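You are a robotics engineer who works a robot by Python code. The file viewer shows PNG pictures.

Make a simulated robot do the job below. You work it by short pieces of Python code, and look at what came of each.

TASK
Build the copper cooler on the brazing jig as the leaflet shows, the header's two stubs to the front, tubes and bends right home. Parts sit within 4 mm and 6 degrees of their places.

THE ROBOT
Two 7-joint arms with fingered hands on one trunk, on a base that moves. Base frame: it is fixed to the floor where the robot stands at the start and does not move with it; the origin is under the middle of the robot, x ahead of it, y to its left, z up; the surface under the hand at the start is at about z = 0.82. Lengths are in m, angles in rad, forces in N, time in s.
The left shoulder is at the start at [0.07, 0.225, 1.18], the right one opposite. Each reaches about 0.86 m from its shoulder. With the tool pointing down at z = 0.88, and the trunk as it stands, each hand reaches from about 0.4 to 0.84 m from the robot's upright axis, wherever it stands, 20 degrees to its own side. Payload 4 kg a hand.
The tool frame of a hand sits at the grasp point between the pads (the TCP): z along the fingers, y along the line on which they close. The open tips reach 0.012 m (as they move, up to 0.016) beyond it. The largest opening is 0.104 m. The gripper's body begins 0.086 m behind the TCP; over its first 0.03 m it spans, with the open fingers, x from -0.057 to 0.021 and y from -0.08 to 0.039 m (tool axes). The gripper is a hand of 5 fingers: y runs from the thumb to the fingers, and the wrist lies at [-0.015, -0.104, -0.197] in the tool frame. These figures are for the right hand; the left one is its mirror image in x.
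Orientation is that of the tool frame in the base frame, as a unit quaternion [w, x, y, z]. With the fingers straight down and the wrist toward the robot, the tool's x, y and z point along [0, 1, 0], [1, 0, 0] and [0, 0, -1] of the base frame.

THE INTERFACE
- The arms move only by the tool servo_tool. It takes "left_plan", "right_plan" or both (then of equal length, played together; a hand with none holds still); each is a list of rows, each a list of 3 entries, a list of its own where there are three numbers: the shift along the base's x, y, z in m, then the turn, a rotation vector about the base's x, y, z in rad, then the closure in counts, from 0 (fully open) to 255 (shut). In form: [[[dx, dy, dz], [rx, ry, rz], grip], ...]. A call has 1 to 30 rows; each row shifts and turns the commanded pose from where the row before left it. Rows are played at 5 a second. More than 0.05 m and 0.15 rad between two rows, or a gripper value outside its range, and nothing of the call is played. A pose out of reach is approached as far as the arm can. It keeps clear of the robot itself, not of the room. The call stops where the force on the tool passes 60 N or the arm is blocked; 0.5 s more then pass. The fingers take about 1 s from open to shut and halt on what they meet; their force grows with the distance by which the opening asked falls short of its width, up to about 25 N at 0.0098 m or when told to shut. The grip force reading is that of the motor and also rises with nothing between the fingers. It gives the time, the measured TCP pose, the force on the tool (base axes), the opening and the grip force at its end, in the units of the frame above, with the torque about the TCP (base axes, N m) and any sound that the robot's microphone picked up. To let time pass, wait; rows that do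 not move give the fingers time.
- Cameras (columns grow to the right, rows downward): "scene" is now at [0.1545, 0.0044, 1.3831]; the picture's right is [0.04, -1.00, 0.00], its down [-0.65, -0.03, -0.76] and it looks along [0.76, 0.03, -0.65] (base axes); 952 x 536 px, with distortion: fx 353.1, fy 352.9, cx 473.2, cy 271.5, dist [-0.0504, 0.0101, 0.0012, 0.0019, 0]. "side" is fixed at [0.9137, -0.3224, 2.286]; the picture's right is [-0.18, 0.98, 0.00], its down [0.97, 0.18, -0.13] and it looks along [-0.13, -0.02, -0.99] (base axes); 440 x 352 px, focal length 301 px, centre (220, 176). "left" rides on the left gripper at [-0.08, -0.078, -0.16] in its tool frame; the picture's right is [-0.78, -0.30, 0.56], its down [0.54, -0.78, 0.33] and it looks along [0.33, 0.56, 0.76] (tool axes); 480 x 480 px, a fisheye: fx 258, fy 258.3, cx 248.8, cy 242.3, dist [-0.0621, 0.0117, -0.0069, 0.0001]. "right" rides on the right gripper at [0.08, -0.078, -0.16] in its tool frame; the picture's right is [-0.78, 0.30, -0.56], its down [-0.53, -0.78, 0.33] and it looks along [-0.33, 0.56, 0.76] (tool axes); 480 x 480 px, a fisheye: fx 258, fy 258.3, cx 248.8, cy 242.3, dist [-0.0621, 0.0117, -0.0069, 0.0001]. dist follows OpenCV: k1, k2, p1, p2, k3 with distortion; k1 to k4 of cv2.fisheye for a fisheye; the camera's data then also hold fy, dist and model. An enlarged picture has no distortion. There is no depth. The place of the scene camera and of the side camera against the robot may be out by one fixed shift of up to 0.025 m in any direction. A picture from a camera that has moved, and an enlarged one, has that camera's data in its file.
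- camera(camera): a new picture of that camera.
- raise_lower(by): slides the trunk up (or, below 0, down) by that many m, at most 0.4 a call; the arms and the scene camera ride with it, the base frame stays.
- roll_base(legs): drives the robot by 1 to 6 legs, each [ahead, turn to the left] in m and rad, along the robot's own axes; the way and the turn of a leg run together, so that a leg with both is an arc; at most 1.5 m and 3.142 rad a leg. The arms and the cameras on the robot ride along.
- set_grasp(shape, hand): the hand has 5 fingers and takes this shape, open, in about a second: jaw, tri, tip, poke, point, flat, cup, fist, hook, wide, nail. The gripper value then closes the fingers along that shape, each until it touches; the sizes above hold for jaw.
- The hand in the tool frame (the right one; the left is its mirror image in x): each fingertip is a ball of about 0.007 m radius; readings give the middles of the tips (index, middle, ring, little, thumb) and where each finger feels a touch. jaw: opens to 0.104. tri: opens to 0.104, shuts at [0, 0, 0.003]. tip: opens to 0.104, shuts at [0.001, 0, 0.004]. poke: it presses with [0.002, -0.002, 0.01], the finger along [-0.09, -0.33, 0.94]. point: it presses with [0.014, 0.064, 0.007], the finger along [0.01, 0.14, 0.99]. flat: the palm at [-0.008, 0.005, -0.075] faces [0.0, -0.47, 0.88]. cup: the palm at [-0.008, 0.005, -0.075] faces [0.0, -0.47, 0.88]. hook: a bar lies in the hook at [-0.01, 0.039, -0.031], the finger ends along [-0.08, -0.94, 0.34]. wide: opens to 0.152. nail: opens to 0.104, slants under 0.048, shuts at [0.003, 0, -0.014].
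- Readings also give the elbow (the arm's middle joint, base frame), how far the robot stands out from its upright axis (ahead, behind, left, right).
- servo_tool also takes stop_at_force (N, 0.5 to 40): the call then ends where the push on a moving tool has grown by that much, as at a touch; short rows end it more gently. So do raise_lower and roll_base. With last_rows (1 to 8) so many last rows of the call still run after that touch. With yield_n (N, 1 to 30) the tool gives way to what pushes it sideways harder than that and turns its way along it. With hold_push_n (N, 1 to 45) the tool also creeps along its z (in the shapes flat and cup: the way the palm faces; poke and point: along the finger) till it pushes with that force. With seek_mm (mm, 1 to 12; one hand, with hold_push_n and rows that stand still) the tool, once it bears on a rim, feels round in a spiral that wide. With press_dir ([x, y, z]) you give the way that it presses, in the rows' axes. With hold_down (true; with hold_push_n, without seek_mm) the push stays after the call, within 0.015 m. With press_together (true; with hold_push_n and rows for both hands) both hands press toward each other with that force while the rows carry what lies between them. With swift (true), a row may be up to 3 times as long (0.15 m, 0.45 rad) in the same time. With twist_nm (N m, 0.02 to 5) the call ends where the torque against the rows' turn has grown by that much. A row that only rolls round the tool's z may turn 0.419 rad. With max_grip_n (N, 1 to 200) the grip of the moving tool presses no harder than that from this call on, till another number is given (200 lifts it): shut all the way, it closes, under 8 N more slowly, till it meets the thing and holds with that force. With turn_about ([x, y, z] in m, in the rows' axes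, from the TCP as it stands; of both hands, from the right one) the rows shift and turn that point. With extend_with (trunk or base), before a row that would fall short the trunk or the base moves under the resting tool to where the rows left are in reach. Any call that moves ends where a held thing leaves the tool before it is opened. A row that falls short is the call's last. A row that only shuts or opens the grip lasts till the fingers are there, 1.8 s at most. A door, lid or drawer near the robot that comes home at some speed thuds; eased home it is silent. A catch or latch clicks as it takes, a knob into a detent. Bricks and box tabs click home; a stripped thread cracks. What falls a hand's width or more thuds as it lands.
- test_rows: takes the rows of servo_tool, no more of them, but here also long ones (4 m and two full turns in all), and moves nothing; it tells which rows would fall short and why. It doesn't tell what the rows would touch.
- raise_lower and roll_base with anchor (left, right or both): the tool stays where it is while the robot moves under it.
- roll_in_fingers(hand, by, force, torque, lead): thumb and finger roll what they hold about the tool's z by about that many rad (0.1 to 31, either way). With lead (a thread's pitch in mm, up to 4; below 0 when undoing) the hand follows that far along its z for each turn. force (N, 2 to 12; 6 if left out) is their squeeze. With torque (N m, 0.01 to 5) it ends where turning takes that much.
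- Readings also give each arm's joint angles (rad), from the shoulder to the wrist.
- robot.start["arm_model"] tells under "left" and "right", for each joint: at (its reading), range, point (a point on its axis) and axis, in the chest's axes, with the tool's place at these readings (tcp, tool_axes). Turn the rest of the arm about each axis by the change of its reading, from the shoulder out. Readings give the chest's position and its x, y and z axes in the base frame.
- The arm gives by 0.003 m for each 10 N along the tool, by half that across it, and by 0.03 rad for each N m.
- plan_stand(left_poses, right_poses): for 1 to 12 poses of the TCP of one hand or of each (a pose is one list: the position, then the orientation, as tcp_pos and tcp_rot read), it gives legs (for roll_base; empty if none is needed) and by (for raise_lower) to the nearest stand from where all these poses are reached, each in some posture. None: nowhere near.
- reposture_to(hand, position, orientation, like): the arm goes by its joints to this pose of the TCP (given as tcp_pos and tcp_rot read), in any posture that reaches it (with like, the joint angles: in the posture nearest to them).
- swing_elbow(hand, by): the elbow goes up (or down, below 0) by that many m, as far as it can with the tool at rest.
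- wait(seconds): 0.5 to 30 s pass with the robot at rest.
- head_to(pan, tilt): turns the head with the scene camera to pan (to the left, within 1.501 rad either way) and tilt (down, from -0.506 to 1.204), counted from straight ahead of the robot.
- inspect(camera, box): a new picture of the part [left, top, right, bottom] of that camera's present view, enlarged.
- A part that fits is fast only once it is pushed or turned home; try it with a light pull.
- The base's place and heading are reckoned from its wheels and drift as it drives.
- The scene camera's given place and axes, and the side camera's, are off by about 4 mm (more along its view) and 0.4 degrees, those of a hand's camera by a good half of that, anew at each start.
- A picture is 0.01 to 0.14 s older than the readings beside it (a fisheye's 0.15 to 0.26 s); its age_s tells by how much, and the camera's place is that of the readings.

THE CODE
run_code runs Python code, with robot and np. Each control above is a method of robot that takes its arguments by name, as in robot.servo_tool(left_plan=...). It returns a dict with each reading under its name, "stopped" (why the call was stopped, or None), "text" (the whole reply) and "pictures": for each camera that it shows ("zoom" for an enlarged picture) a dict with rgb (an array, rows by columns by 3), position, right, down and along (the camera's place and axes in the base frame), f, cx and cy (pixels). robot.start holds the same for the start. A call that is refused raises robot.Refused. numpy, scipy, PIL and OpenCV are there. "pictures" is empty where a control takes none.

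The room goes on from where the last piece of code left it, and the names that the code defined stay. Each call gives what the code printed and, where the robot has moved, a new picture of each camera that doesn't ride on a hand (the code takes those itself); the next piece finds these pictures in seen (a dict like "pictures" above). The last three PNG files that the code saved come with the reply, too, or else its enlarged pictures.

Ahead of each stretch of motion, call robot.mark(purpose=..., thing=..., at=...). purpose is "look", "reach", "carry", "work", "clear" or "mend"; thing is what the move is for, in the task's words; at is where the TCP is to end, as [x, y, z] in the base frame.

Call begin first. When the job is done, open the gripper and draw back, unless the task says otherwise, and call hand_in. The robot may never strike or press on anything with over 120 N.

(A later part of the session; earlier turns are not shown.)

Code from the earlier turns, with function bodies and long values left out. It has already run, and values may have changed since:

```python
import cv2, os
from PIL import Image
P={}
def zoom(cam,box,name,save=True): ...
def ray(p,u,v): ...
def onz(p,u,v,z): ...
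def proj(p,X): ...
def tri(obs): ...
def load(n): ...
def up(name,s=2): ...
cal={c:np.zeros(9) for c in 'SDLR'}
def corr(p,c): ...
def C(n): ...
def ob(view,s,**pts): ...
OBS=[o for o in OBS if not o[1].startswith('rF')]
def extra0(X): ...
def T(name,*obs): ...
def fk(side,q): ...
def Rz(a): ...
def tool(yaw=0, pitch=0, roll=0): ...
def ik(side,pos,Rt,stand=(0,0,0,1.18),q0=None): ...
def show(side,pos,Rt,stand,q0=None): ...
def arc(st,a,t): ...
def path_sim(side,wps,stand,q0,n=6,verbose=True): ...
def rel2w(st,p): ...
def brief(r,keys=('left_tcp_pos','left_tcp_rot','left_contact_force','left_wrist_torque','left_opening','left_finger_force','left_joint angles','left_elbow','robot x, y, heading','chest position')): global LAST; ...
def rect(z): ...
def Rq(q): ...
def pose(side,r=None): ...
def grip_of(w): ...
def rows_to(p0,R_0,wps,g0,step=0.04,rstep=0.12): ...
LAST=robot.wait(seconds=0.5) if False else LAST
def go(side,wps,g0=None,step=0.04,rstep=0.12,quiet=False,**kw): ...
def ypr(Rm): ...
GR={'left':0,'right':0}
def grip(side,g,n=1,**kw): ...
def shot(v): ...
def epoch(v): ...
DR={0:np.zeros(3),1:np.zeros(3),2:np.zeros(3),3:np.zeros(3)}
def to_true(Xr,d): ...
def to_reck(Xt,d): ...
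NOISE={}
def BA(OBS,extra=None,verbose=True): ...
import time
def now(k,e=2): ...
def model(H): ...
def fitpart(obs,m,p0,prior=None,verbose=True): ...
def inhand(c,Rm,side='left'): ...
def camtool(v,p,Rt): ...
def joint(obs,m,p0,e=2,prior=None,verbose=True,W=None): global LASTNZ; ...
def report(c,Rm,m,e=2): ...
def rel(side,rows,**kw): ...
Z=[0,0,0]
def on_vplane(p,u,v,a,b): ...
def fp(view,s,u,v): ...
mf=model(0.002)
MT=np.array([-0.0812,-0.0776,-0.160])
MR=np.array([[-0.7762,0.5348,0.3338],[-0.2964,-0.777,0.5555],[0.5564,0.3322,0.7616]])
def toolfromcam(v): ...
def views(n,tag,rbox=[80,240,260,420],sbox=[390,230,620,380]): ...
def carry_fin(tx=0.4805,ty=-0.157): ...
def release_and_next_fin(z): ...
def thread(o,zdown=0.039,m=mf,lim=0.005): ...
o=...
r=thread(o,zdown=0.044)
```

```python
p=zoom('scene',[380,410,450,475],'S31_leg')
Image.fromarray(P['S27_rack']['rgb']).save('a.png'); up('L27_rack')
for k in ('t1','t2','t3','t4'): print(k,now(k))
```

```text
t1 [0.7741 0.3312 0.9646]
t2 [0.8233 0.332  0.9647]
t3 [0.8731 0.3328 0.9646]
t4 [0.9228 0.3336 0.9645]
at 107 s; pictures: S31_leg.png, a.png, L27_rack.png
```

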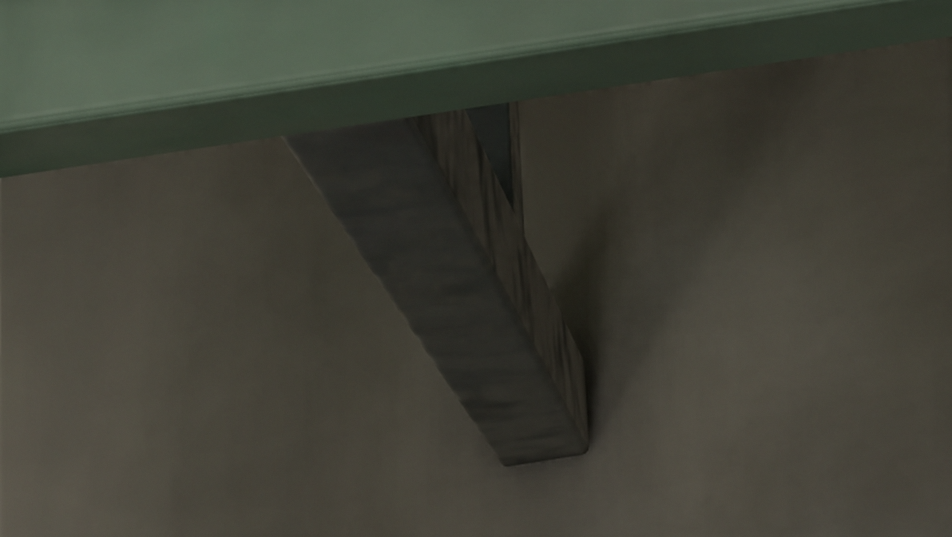

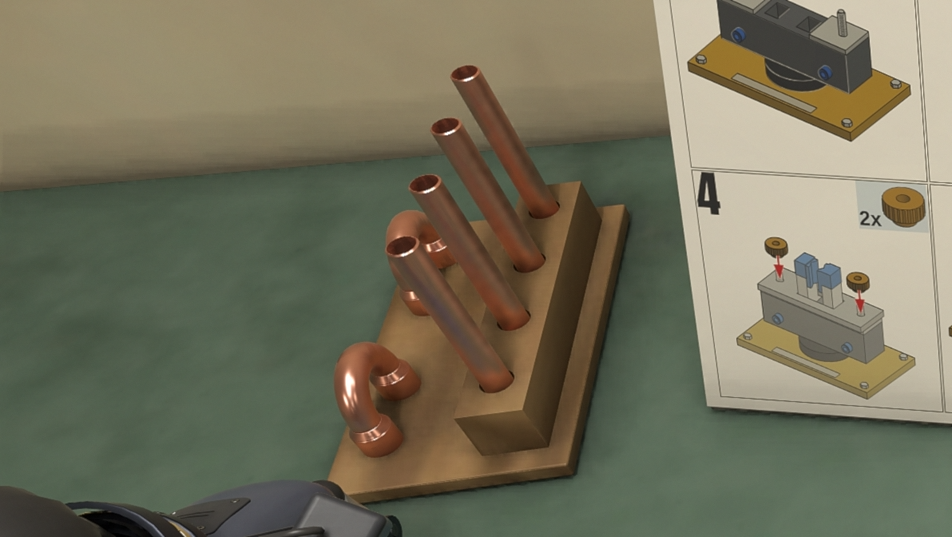

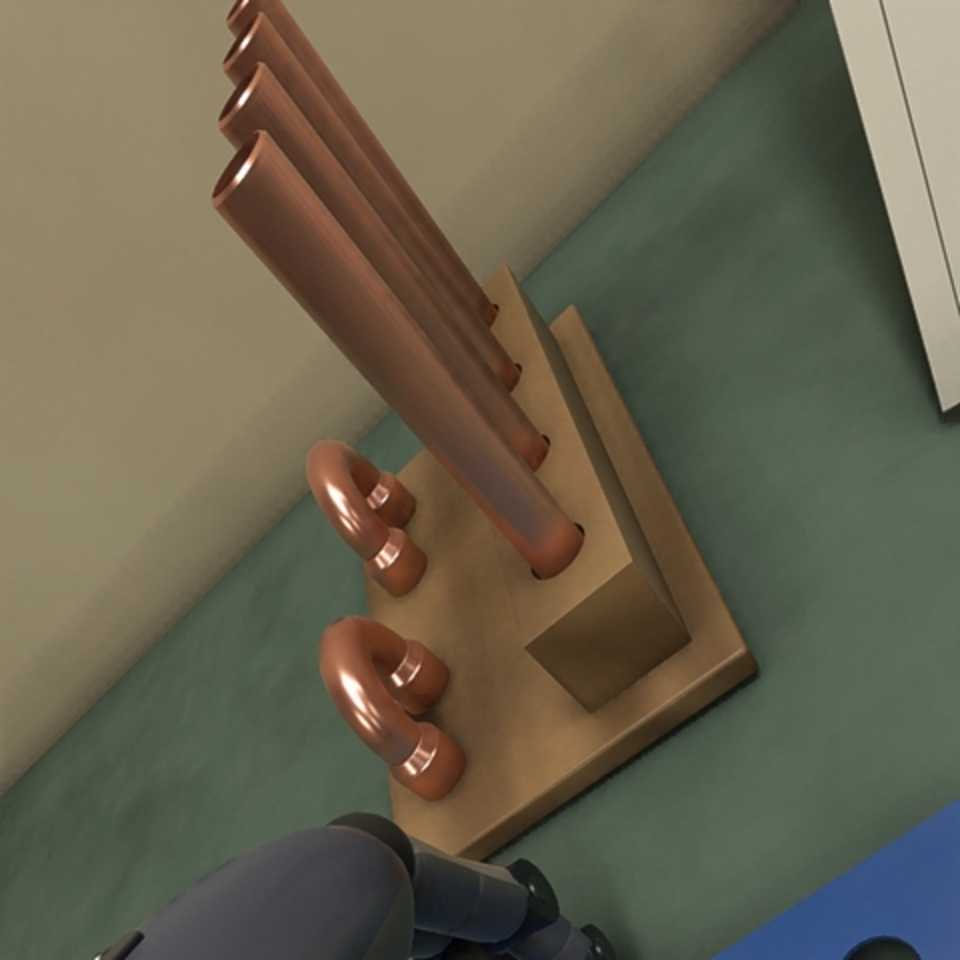

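```python
print('leg',onz(C('S31_leg'),505,465,0),onz(C('S31_leg'),586,452,0))
T('blk FR top',('S27_rack',522,411),('L27_rack',631/2,563/2))
T('blk FL top',('S27_rack',455,418),('L27_rack',526/2,648/2))
T('blk FR bot',('S27_rack',548,446),('L27_rack',692/2,640/2))
T('t1 top',('S27_rack',403,246),('L27_rack',238/2,168/2))
T('t2 top',('S27_rack',425,184),('L27_rack',242/2,96/2))
T('t1 hole',('S27_rack',495,378),('L27_rack',557/2,551/2))
a=T('b1 near',('S27_rack',379,438),('L27_rack',435/2,768/2))
b=T('b1 far',('S27_rack',398,381),('L27_rack',421/2,683/2))
# tube diameter and hole diameter
def ang(p,a,b): return np.arccos(ray(p,*a)[1]@ray(p,*b)[1])
p=C('L27_rack'); print('tube d',ang(p,(213/2,204/2),(262/2,131/2))*np.linalg.norm(p['position']-now('t1')))
p=C('L26_blue'); print('hole d',np.linalg.norm(onz(p,519/2,407/2,0.836)-onz(p,577.5/2,405/2,0.836)),np.linalg.norm(onz(p,547/2,379.5/2,0.836)-onz(p,549/2,433/2,0.836)))
p=C('L11_fin'); print('fin hole d',np.linalg.norm(onz(p,492.5/2,378/2,0.889)-onz(p,560/2,376/2,0.889)))
p=C('S10_jig'); print('socket d',np.linalg.norm(onz(p,237,258,0.8594)-onz(p,295,256,0.8594)),np.linalg.norm(onz(p,243,258,0.857)-onz(p,290,256,0.857)))
o_,d_=ray(p,266.5,270); hc=onz(p,266,257,0.8594); print('socket floor z',(o_+d_*((hc-o_)[:2]@d_[:2])/(d_[:2]@d_[:2])))
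```

```text
leg [0.4247 0.0992 0.    ] [0.4238 0.0626 0.    ]
blk FR top [0.7523 0.315  0.8633] [0.0002, 0.0002]
blk FL top [0.7545 0.3511 0.8614] [0.0001, 0.0001]
blk FR bot [0.7529 0.3146 0.8323] [0.0004, 0.0004]
t1 top [0.7771 0.3325 0.9628] [0.0003, 0.0003]
t2 top [0.8268 0.3334 0.9627] [0.0001, 0.0001]
t1 hole [0.78   0.334  0.8631] [0.0008, 0.0008]
b1 near [0.7774 0.4123 0.8307] [0.0001, 0.0001]
b1 far [0.8227 0.4129 0.8309] [0.0001, 0.0001]
tube d 0.014832606900150036
hole d 0.017545454976224877 0.017364315723956407
fin hole d 0.017463396011051895
socket d 0.019049116693942394 0.015505295434722441
socket floor z [ 0.4805 -0.0917  0.8507]
at 107 s; pictures: none, as the robot has not moved
```

```python
p,Rt=pose('left')
robot.mark(purpose='clear',thing='blue top plate',at=[0.50,0.02,1.02])
r=robot.servo_tool(left_plan=[[Z,Z,85]]); GR['left']=85; brief(r,('left_tcp_pos','left_opening'))
r=go('left',[([p[0],p[1],0.965],tool(-0.02),85,0.02),([0.485,-0.11,1.0],None,100),([0.50,0.16,1.03],tool(-0.05),150)])
zoom('scene',[415,270,585,378],'S32_jig')
zoom('right',[80,270,240,430],'R32_jig',False);up('R32_jig')
robot.mark(purpose='reach',thing='tube',at=[0.776,0.332,0.953])
r=robot.roll_base(legs=[[0.112,-0.35]]); brief(r)
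```

```text
stopped: None | clock 108.1
  left_tcp_pos [0.4805, -0.1579, 0.9262]
  left_opening 0.0705
  >> left_mean force: [0.22, -0.24, -0.31]
  >> right_mean force: [0.29, -0.23, -0.18]
  >> left joints allow a turn about the tool's z of: [3.316, -1.396]
stopped: None | clock 111.0
  left_tcp_pos [0.4994, 0.1613, 1.0307]
  left_contact_force [0.9, 0.0, 0.2]
  left_wrist_torque [-0.01, 0.01, -0.01]
  left_opening 0.042
  left_finger_force 0.1
  left_joint angles [1.302, 1.119, -1.344, 2.316, 0.876, -1.4, 1.223]
  left_elbow [0.2781, 0.4683, 1.2075]
  chest position [0.0189, -0.0297, 1.2483]
  >> left joints allow a turn about the tool's z of: [4.014, -1.745]
  ypr [-0.0552 -0.0084 -0.0031]
stopped: None | clock 113.0
  left_tcp_pos [0.6426, -0.0383, 1.03]
  left_tcp_rot [0.0, 0.833, 0.554, -0.001]
  left_contact_force [0.4, 0.9, -0.2]
  left_wrist_torque [-0.04, -0.03, -0.01]
  left_opening 0.0424
  left_finger_force 0.0
  left_joint angles [1.3, 1.119, -1.346, 2.318, 0.871, -1.403, 1.227]
  left_elbow [0.5419, 0.3246, 1.2104]
  robot x, y, heading [0.1269, -0.055, -0.402]
  chest position [0.1259, -0.0548, 1.2483]
at 113 s; pictures: scene, side, S32_jig.png, R32_jig.png
```

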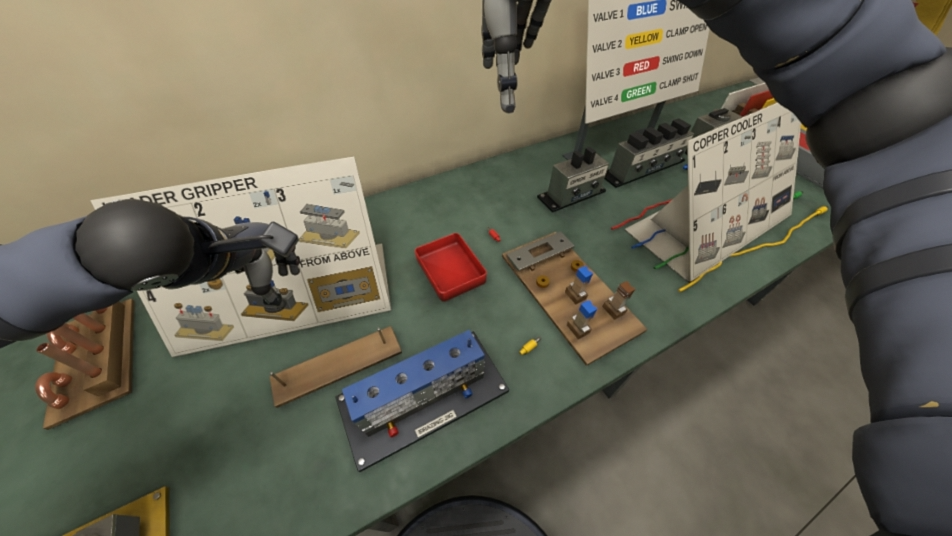

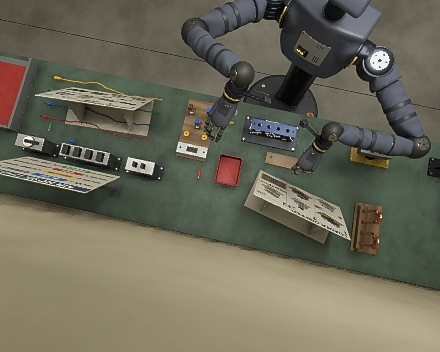

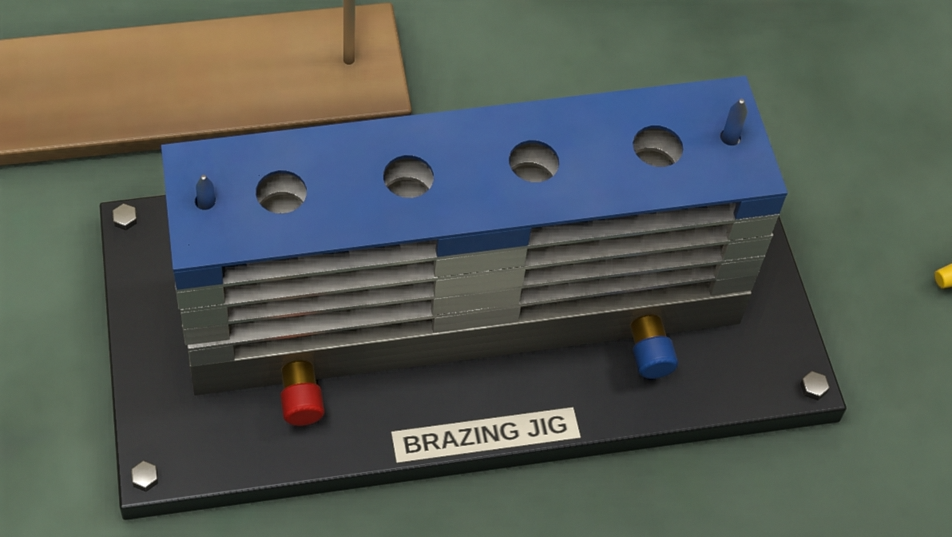

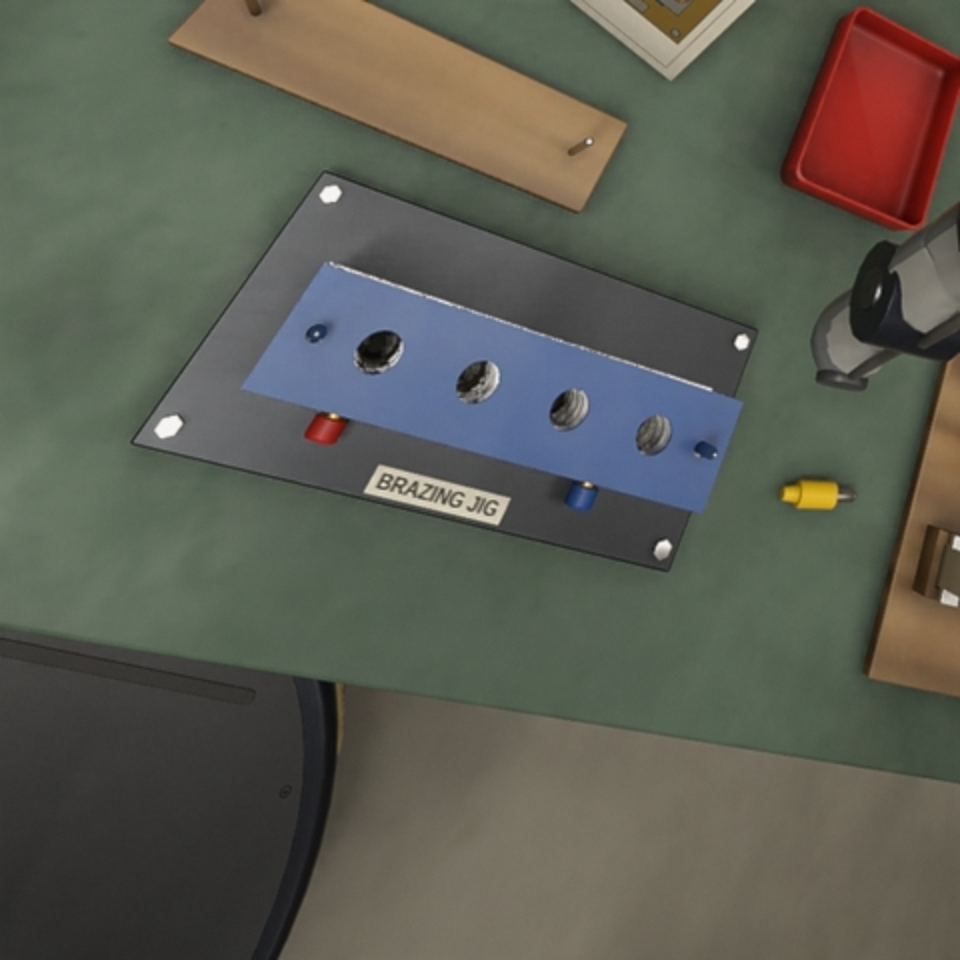

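```python
EP3=33
P['S33']=seen['scene']
for cam,n in (('left','L33'),('right','R33')):
    P[n]=robot.camera(camera=cam)['pictures'][cam]
    print(n,proj(C(n),[now('bFL'),now('bFR'),now('bBL'),now('bBR'),now('tipL'),now('tipR')]))
zoom('scene',[320,320,530,480],'S33_jig')
def autobox(n,pts,m=12):
    uv=proj(C(n),pts); lo=uv.min(0)-m; hi=uv.max(0)+m; c=(lo+hi)/2; h=(hi-lo).max()/2
    return [int(max(0,c[0]-h)),int(max(0,c[1]-h)),int(min(480,c[0]+h)),int(min(480,c[1]+h))]
J=[now(k) for k in('bFL','bFR','bBL','bBR','tipL','tipR')]
zoom('left',autobox('L33',J),'L33_jig',False);up('L33_jig')
zoom('right',autobox('R33',J),'R33_jig',False);up('R33_jig')
```

```text
L33 [[427.4044 408.9797]
 [522.169  257.2316]
 [379.0094 362.3466]
 [475.7508 216.09  ]
 [430.2569 382.0256]
 [519.5393 222.9835]]
R33 [[ 11.2609 376.324 ]
 [108.9072 400.2664]
 [  9.5574 329.242 ]
 [107.0549 353.4798]
 [  7.0835 360.8137]
 [ 92.9765 384.6932]]
at 113 s; pictures: S33_jig.png, L33_jig.png, R33_jig.png
```

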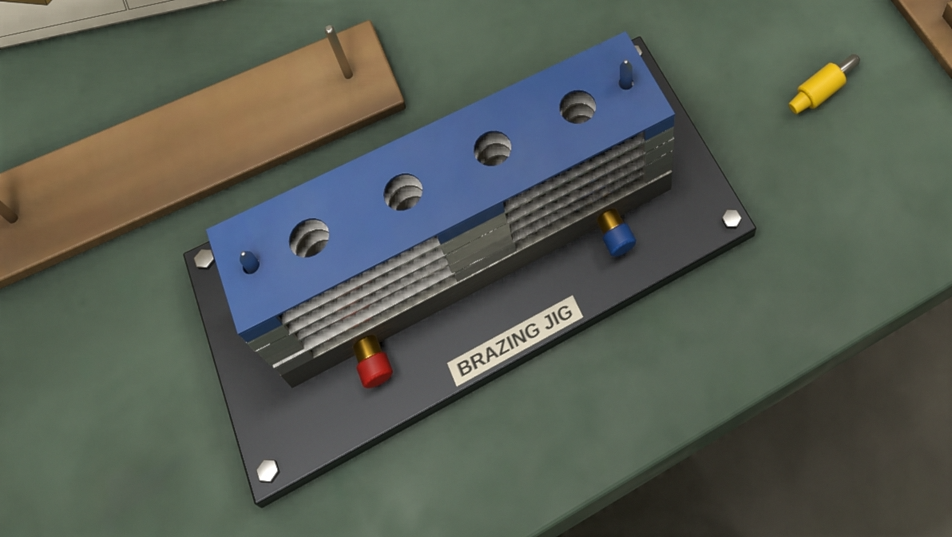

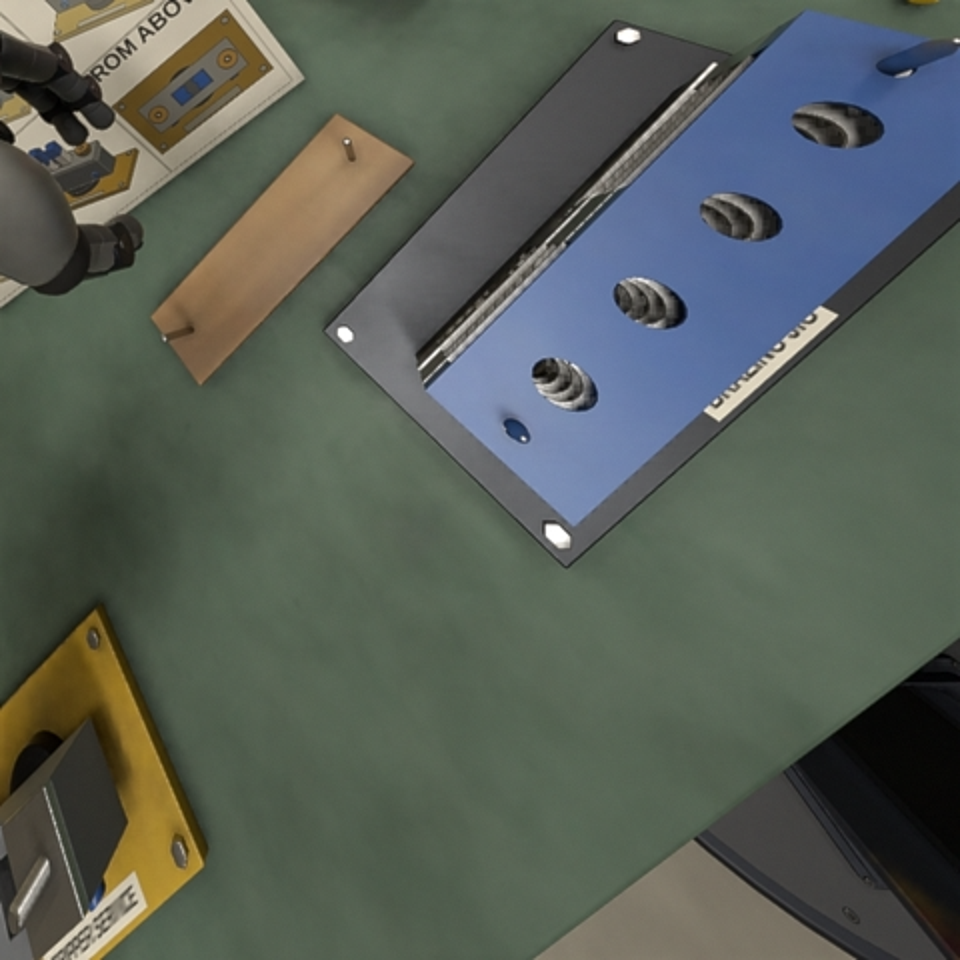

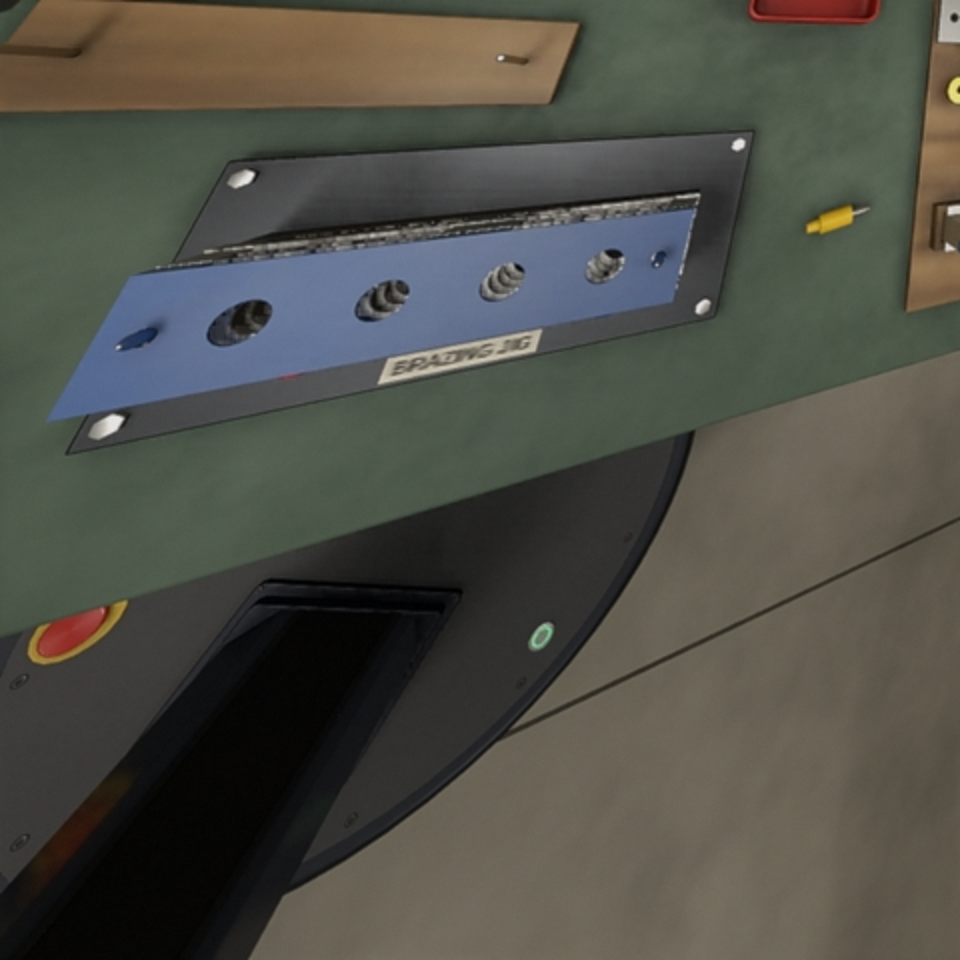

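```python
ob('S32_jig',1,c1=(281,192),c2=(409,176.5),c3=(534.5,161.5),c4=(658,146),cBL=(162,145.5),cFL=(173.5,270),cFR=(786,193),cBR=(746,77),bBL=(124,214),bFL=(144.5,473.5),bFR=(816,383),tipL=(204,177),tipR=(742,100))
ob('R32_jig',2,c1=(379,352),c2=(478,382),c3=(569,409.5),c4=(653,434.5),cFL=(241,388),cBR=(742,401),cFR=(702,513),bBL=(330.5,194),bFL=(169,426.5),bBR=(741.5,342),bFR=(663,549.5),tipL=(315.5,334))
ob('S33_jig',1,c1=(309,237.5),c2=(403,192),c3=(492.5,148.5),c4=(577.5,107),cBL=(206,229),cFL=(238,334),cFR=(674,116),cBR=(626,32),bFL=(267.5,470),bFR=(731.5,217.5),tipL=(244.5,253),tipR=(626.5,61))
ob('L33_jig',2,c1=(565,384),c2=(650,303),c3=(741,216.5),c4=(838,125),cBL=(425,389),cFL=(576,526),cBR=(805,11),bBL=(345,334),bFL=(557,535),bBR=(628,36),tipL=(524.5,438.5))
ob('R33_jig',2,c1=(239.5,323),c2=(382.5,300),c3=(502,281.5),c4=(604.5,266),cFL=(47,421),cBL=(130,274),cFR=(674,301),bBL=(242,178),bFL=(107,426),bBR=(738.5,145),bFR=(703,306.5))
ob('S27_rack',1,t1=(403,246),t2=(425,184),t3=(446.5,126.5),t4=(465.5,73.5))
ob('L27_rack',2,t1=(238,168))
DR[3]=DR[2].copy()
def extra1(X):
    r=extra0(X); z=np.array([X[k][2] for k in ('c1','c2','c3','c4','cFL','cFR','cBL','cBR')]); return r+list((z-z.mean())/0.0002)
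import inspect as _i
t=time.time(); BA(OBS,extra1); print(time.time()-t)
for k in ('c1','c2','c3','c4','cFL','cFR','cBL','cBR','tipL','tipR','baseL','baseR','t1','t2','t3','t4'): print(k,now(k,3))
print({k:NOISE[k] for k in ('L33','R33','S33')})
```

```text
S [ 0.004   0.004   0.0018  0.0015  0.0045 -0.0041  0.0074 -0.0089 -0.0037]
D [-0.0013 -0.0031  0.0026 -0.0003  0.0003  0.0003  0.0076 -0.0077 -0.0036]
L [-0.0025  0.0018 -0.0046 -0.0015 -0.0001  0.0044 -0.      0.     -0.    ]
R [ 0.0049  0.0001  0.0045 -0.0001  0.0003 -0.0013  0.     -0.      0.    ]
{0: array([0., 0., 0.]), 1: array([ 0.0033,  0.0001, -0.0199]), 2: array([ 0.003 , -0.0008, -0.0085]), 3: array([ 0.005 , -0.0012, -0.0147])}
D_head 0.17 hpL 0.3 | D_jig 0.15 bBR 0.3 | D_rack 0.23 t2 0.6 | L0_blue 0.11 upR 0.2 | L0_fins 0.39 baseL 1.4 | L0_rack2 0.16 t2 0.3 | L27_rack 0.08 t1 0.1 | L2_head 0.18 hpR 0.4 | L33_jig 0.33 cBR 0.8 | L3_head 0.25 hpR 0.5 | L6_jig 0.34 bFL 0.9 | R0_fins 0.24 fBL 0.6 | R0_jig2 0.26 baseR 0.5 | R0_rack 0.22 t2 0.7 | R32_jig 0.39 cFL 1.1 | R33_jig 0.45 cFR 1.5 | R6_jig 0.31 fFR 1.3 | S0_jig 0.38 baseR 1.0 | S0_left 0.32 t2 1.0 | S0_right 0.33 hpR 0.9 | S1_head 0.20 hpL 0.3 | S1_jig 0.43 baseR 1.3 | S27_rack 0.10 t4 0.2 | S2_head 0.14 hpR 0.3 | S32_jig 0.32 tipR 0.7 | S33_jig 0.42 cFR 1.3 | S6_jig 0.13 fpR 0.2 | S6_jig2 0.29 tipL 0.7
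23.216203927993774
c1 [ 0.4793 -0.0877  0.926 ]
c2 [ 0.4784 -0.1318  0.926 ]
c3 [ 0.4775 -0.1757  0.926 ]
c4 [ 0.4767 -0.2196  0.926 ]
cFL [ 0.4551 -0.0485  0.9259]
cFR [ 0.451  -0.2575  0.9259]
cBL [ 0.5052 -0.0493  0.9259]
cBR [ 0.5009 -0.259   0.9258]
tipL [ 0.4804 -0.0623  0.9399]
tipR [ 0.4769 -0.2461  0.947 ]
baseL [ 0.4803 -0.0623  0.8329]
baseR [ 0.4768 -0.2462  0.8329]
t1 [0.772  0.3372 0.9622]
t2 [0.8215 0.3383 0.9624]
t3 [0.8716 0.3393 0.9623]
t4 [0.9215 0.3405 0.9622]
{'L33': array([ 0.0006,  0.0004, -0.0002,  0.0002, -0.0003,  0.0001]), 'R33': array([ 0.0005, -0.0001,  0.0004, -0.0001, -0.0001,  0.0002]), 'S33': array([-0.0013, -0.0006, -0.0004, -0.0001,  0.0003, -0.0003])}
at 113 s; pictures: none, as the robot has not moved
```

```python
SP=0.0919;HP=0.04397;HL=0.1048;HW=0.025
def go(side,wps,g0=None,step=0.04,rstep=0.12,quiet=False,still=0,**kw):
    p0,Rc=pose(side)
    if g0 is None: g0=GR[side]
    rows=rows_to(p0,Rc,wps,g0,step,rstep); rows+=[[Z,Z,rows[-1][2]]]*still
    r=robot.servo_tool(**{side+'_plan':rows},**kw)
    GR[side]=rows[-1][2]
    brief(r,[side+'_'+k for k in('tcp_pos','contact_force','wrist_torque','opening','finger_force','joint angles','elbow')]+['chest position'] if not quiet else ())
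    if not quiet: print('  ypr',ypr(pose(side)[1]))
    return r
t1=now('t1',3)
robot.mark(purpose='reach',thing='tube',at=[t1[0],t1[1],0.952])
r=go('left',[([0.745,0.29,1.02],tool(-0.55),165),([t1[0],t1[1],0.985],tool(-0.55),165,0.02)],still=1)
print(r['left_fingertips'])
zoom('left',[170,170,370,370],'L34_t',False);up('L34_t')
zoom('scene',[10,270,170,440],'S34_t')
```

```text
stopped: None | clock 116.2
  left_tcp_pos [0.7724, 0.3387, 0.9837]
  left_contact_force [-0.3, -0.3, -0.4]
  left_wrist_torque [-0.03, 0.0, -0.01]
  left_opening 0.0381
  left_finger_force 0.1
  left_joint angles [1.237, 1.703, -1.499, 1.47, 1.979, -0.738, -0.562]
  left_elbow [0.3904, 0.437, 1.2589]
  chest position [0.1277, -0.055, 1.2496]
  >> left joints allow a turn about the tool's z of: [1.745, -3.665]
  ypr [-0.5469 -0.0017  0.001 ]
[[-0.0092, 0.0254, 0.0039], [0.0092, 0.0263, 0.0039], [0.0253, -0.0069, -0.0569], [0.0357, -0.0088, -0.0619], [-0.0002, -0.0272, 0.0032]]
at 116 s; pictures: scene, side, L34_t.png, S34_t.png
```

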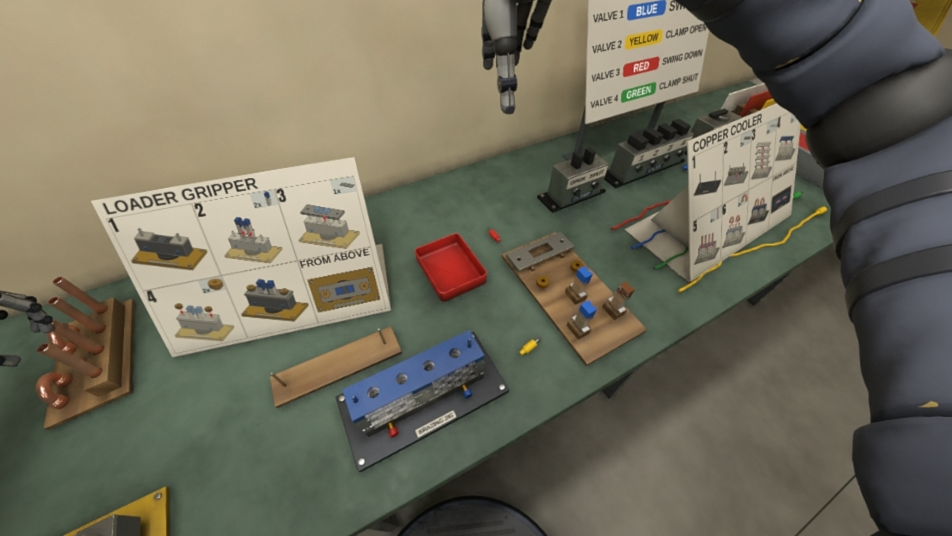

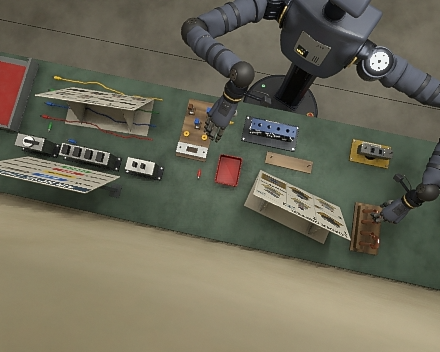

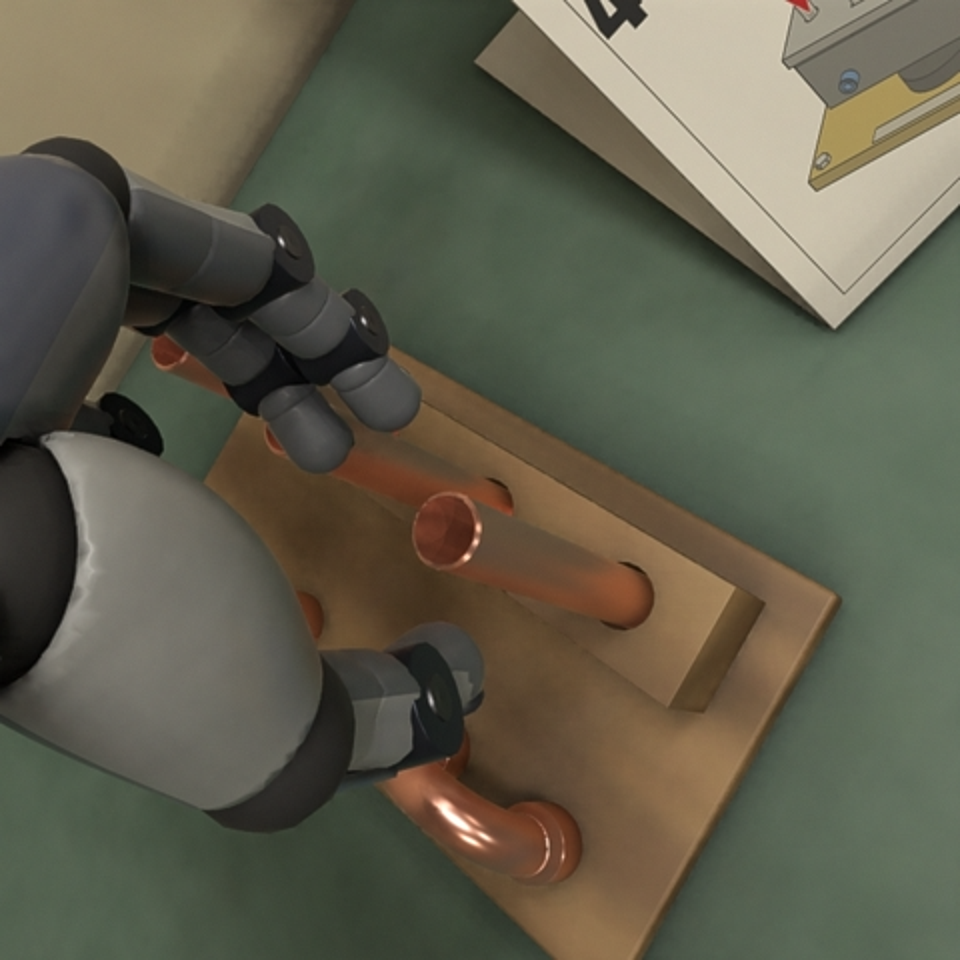

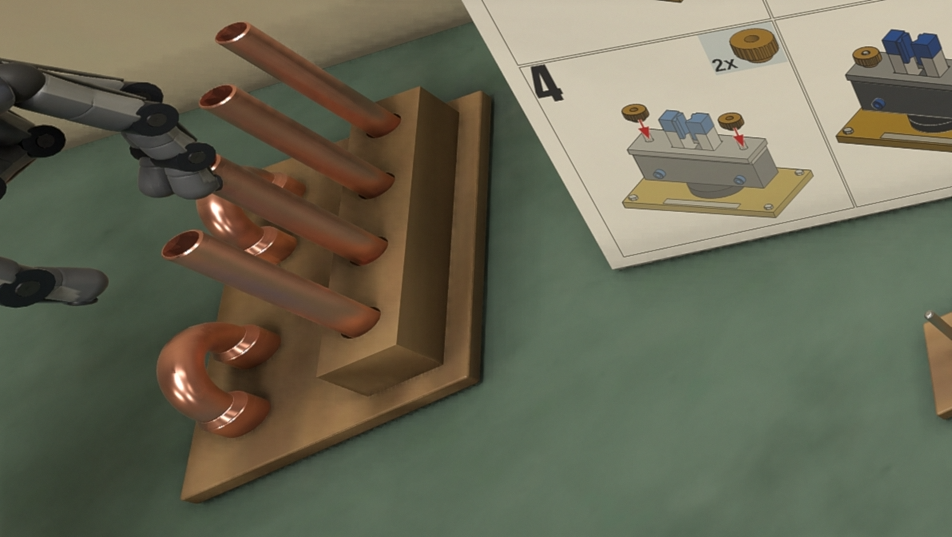

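```python
def TC(v):
    """left view as a camera in the tool frame"""
    q=dict(P[v]); q['position']=MT.copy(); q['right'],q['down'],q['along']=MR[:,0],MR[:,1],MR[:,2]
    return corr(q,cal['L'])
def circ(c,r,n=np.array([0,0,1.]),N=48):
    n=n/np.linalg.norm(n); a=np.cross(n,[1,0.1,0]); a/=np.linalg.norm(a); b=np.cross(n,a); t=np.linspace(0,2*np.pi,N)
    return np.array(c)+r*(np.outer(np.cos(t),a)+np.outer(np.sin(t),b))
def overlay(v,cam,curves,s=2,name='ov.png',crop=None,col=(0,255,0)):
    im=P[v]['rgb']; im=cv2.resize(im,None,fx=s,fy=s,interpolation=cv2.INTER_CUBIC).copy()
    for cu in curves:
        uv=proj(cam,cu)*s
        cv2.polylines(im,[np.int32(np.round((uv-0.5)*16))],False,col,1,cv2.LINE_AA,4)
    if crop: im=im[crop[1]:crop[3],crop[0]:crop[2]]
    Image.fromarray(im).save(name)
tc=TC('L34_t'); tips=np.array(LAST['left_fingertips'])
print(proj(tc,tips)*2)
cur=[circ(t,0.007,t-tc['position']) for t in tips[[0,1,4]]]
pc,Rc=toolfromcam('L34_t'); print(pc,pose('left')[0])
top=onz(C('L34_t'),447.5/2,532/2,0.9623); hole=onz(C('L34_t'),623/2,595/2,0.860); print('top',top,'hole',hole, 'tool',Rc.T@(top-pc))
T('t1',('L34_t',447.5/2,532/2),('S34_t',183.5,245))
cur+=[circ(Rc.T@(top-pc),0.0075)]
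overlay('L34_t',tc,cur)
```

```text
[[392.4515 392.5813]
 [319.7194 435.0796]
 [ 52.003  574.9662]
 [-22.5277 614.317 ]
 [444.1086 668.6937]]
[0.7726 0.3379 0.9862] [0.7724 0.3387 0.9837]
top [0.7745 0.3356 0.9623] hole [0.7758 0.3356 0.86  ] tool [-0.001   0.0029  0.0239]
t1 [0.7745 0.336  0.9611] [0.0007, 0.0007]
at 116 s; pictures: ov.png
```

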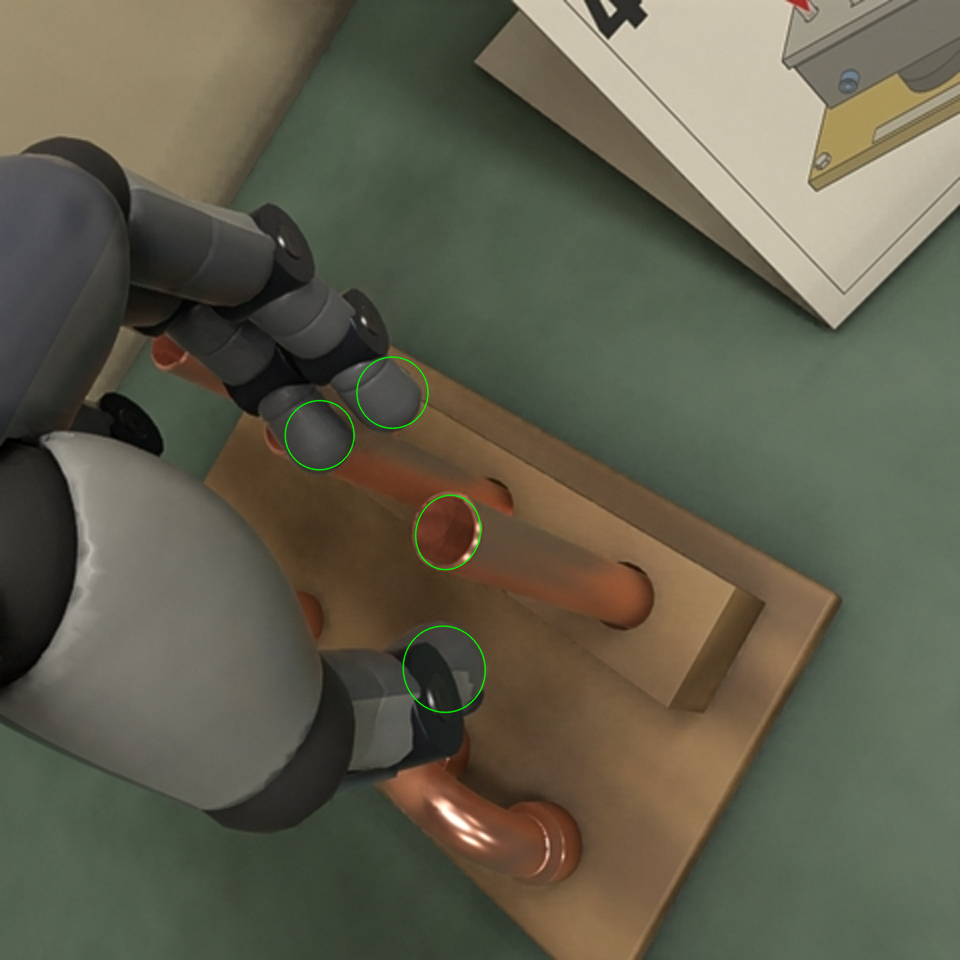

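```python
d=Rc@np.array([-0.001,0.0014,0])
r=rel('left',[([d[0],d[1],-0.012],Z,168),([0,0,-0.012],Z,170),([0,0,-0.010],Z,172)])
r=grip('left',255,max_grip_n=25)
zoom('left',[170,170,370,370],'L35_t',False);up('L35_t')
```

```text
stopped: None | clock 117.2
  left_tcp_pos [0.7734, 0.336, 0.9514]
  left_contact_force [0.8, -0.5, 0.2]
  left_wrist_torque [0.02, 0.04, 0.02]
  left_opening 0.0339
  >> left joints allow a turn about the tool's z of: [1.571, -0.175]
  ypr [-0.5469 -0.0017  0.001 ]
stopped: None | clock 118.7
  left_tcp_pos [0.7734, 0.3359, 0.9516]
  left_contact_force [0.2, -0.4, 0.1]
  left_wrist_torque [-0.01, 0.05, -0.02]
  left_opening 0.0095
  left_finger_force 17.9
  left_fingertips [[-0.0091, 0.0119, 0.0044], [0.0086, 0.0084, 0.0033], [0.0251, -0.0067, -0.0574], [0.0358, -0.0079, -0.0633], [0.0004, -0.0108, 0.0024]]
  >> left_mean force: [-0.08, 0.11, 0.07]
  >> left_touch: [[-0.0068, 0.0076, 0.0039], [0.0063, 0.005, 0.0042], -, -, [-0.0011, -0.0058, 0.0026]]
  >> right_mean force: [-0.09, 0.23, -0.13]
  >> left joints allow a turn about the tool's z of: [1.571, -0.175]
  ypr [-0.5469 -0.0017  0.001 ]
at 119 s; pictures: scene, side, L35_t.png
```

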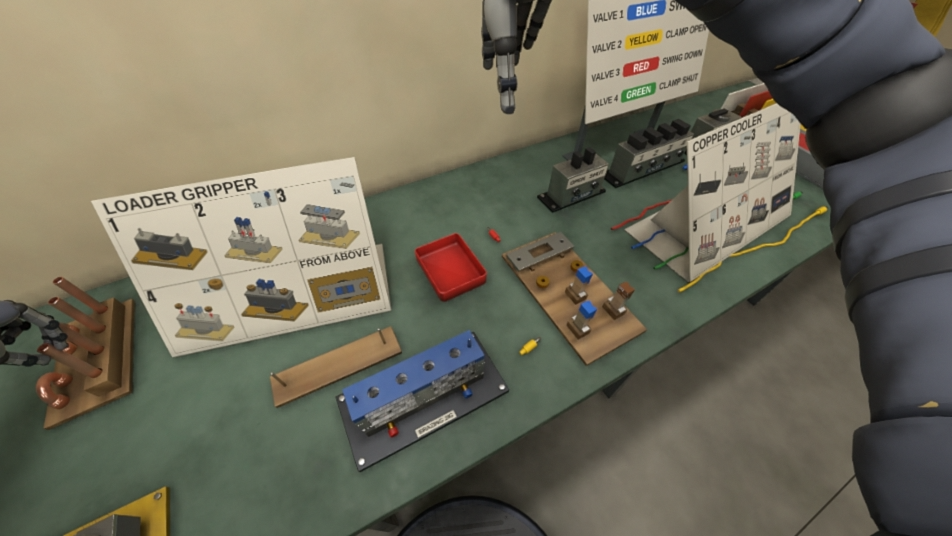

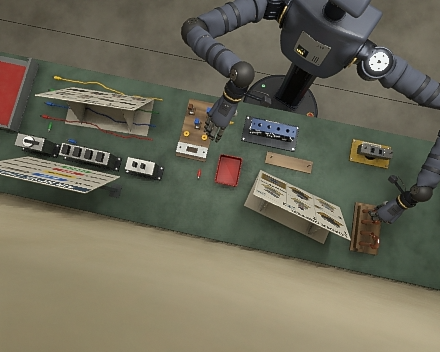

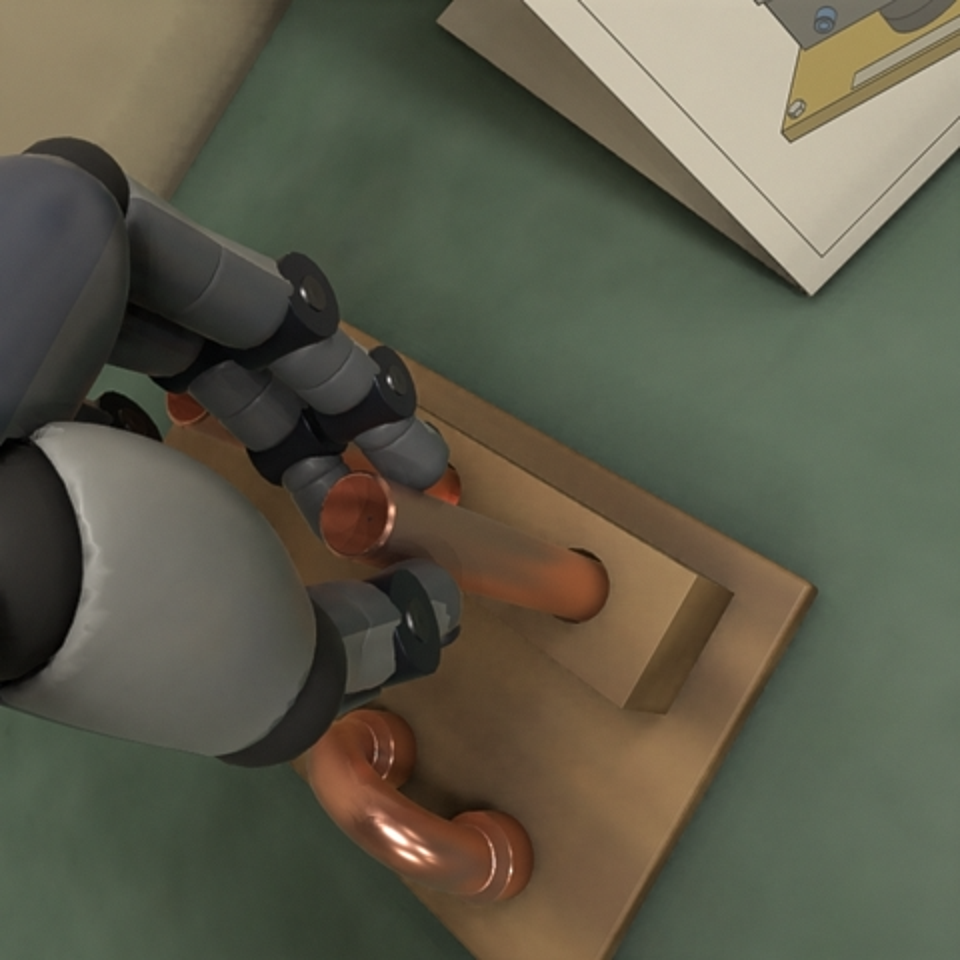

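```python
Bst=(0.1269,-0.055,-0.402,1.249)
q0=LAST['left_joint angles']
for yaw in (-0.6,-0.9,-1.2):
    for k in ('c1','c4'):
        c=now(k,3)
        q=path_sim('left',[pose('left'),([c[0],c[1],1.06],tool(yaw))],Bst,q0,6,False)
        print(yaw,k,np.round(q,2),np.round(path_sim('left',[([c[0],c[1],1.06],tool(yaw)),([c[0],c[1],0.96],tool(yaw))],Bst,q,2,False),2))
tc=TC('L35_t')
def ontz(cam,u,v,z): return onz(cam,u/2,v/2,z)
for z in (-0.0095,-0.0105,-0.0115): print(ontz(tc,357.5,515,z))
print(ontz(tc,574,586,0.0915))
```

```text
-0.6 c1 [ 1.12  0.6  -1.04  2.51  0.98 -2.01  1.36] [ 0.44  0.55 -0.89  2.51  0.29 -1.9   0.93]
-0.6 c4 [ 1.45  0.32 -1.44  2.3   0.89 -1.81  1.64] [ 1.29  0.35 -1.67  2.25  0.6  -1.67  1.68]
-0.9 c1 [ 0.77  0.53 -0.63  2.51  0.95 -2.01  0.8 ] [ 0.21  0.49 -0.56  2.51  0.45 -1.75  0.43]
-0.9 c4 [ 1.45  0.44 -1.43  2.32  0.92 -1.57  1.33] [ 1.26  0.46 -1.63  2.27  0.6  -1.44  1.35]
-1.2 c1 [ 0.63  0.54 -0.45  2.51  1.07 -1.91  0.43] [ 0.09  0.39 -0.33  2.51  0.62 -1.75 -0.01]
-1.2 c4 [ 1.44  0.53 -1.41  2.3   1.02 -1.34  0.98] [ 1.24  0.55 -1.58  2.25  0.7  -1.22  0.99]
[-0.0004 -0.0002 -0.0095]
[-0.0009 -0.0007 -0.0105]
[-0.0014 -0.0012 -0.0115]
[0.0007 0.0022 0.0915]
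at 119 s; pictures: none, as the robot has not moved
```

```python
p,Rt=pose('left')
for yaw in (-0.6,-0.9,-1.2,-1.5):
    c=now('c1',3)
    rows=rows_to(p,Rt,[(p+[0,0,0.045],None,255),([0.72,0.27,1.06],None,255),([0.53,-0.04,1.075],tool(yaw),255),([c[0],c[1],1.056],None,255),([c[0],c[1],0.96],None,255)],255,step=0.05)
    print(yaw,len(rows),robot.test_rows(left_plan=rows)['text'].split('\n')[:-1])
    q=path_sim('left',[pose('left'),([c[0],c[1],1.056],tool(yaw))],Bst,q0,6,False); show('left',[c[0],c[1],1.056],tool(yaw),Bst,q)
```

```text
-0.6 16 ['left hand would fall short: row 10, 11, 12, 13, 14 (row 10: joint 4 at its end (1 is at the shoulder); short by 0.033 m and 0.0 rad; the last pose is in reach with the trunk moved by 0.1 m; with extend_with the robot looks for a place from which the rows are in reach)']
left [ 0.4793 -0.0877  1.056 ] err 0.024 0.126 q [ 1.1   0.6  -1.04  2.51  0.96 -2.01  1.35] elbow [0.58 0.18 1.13] wrist [ 0.43 -0.05  1.27]
-0.9 16 ['left hand would fall short: row 11, 12, 13, 14 (row 11: joint 4 at its end (1 is at the shoulder); short by 0.043 m and 0.035 rad; the last pose is in reach with the trunk moved by 0.05 m; with extend_with the robot looks for a place from which the rows are in reach)']
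left [ 0.4793 -0.0877  1.056 ] err 0.022 0.116 q [ 0.75  0.53 -0.63  2.51  0.93 -2.01  0.78] elbow [0.53 0.19 1.05] wrist [ 0.46 -0.02  1.26]
-1.2 16 ['left hand would fall short: row 13, 14 (row 13: joint 4 at its end (1 is at the shoulder); short by 0.037 m and 0.0 rad; the last pose is in reach with the trunk moved by 0.05 m; with extend_with the robot looks for a place from which the rows are in reach)']
left [ 0.4793 -0.0877  1.056 ] err 0.013 0.073 q [ 0.56  0.43 -0.37  2.51  1.   -2.01  0.34] elbow [0.49 0.18 1.  ] wrist [0.48 0.   1.26]
-1.5 16 ['left hand would fall short: row 14 (row 14: joint 4 at its end (1 is at the shoulder); short by 0.011 m and 0.0 rad; another posture of the arm reaches the last pose; with extend_with the robot looks for a place from which the rows are in reach)']
left [ 0.4793 -0.0877  1.056 ] err 0.001 0.007 q [ 0.94  0.97 -0.85  2.51  1.32 -1.32  0.29] elbow [0.54 0.3  1.14] wrist [0.49 0.02 1.25]
at 119 s; pictures: scene, side
```

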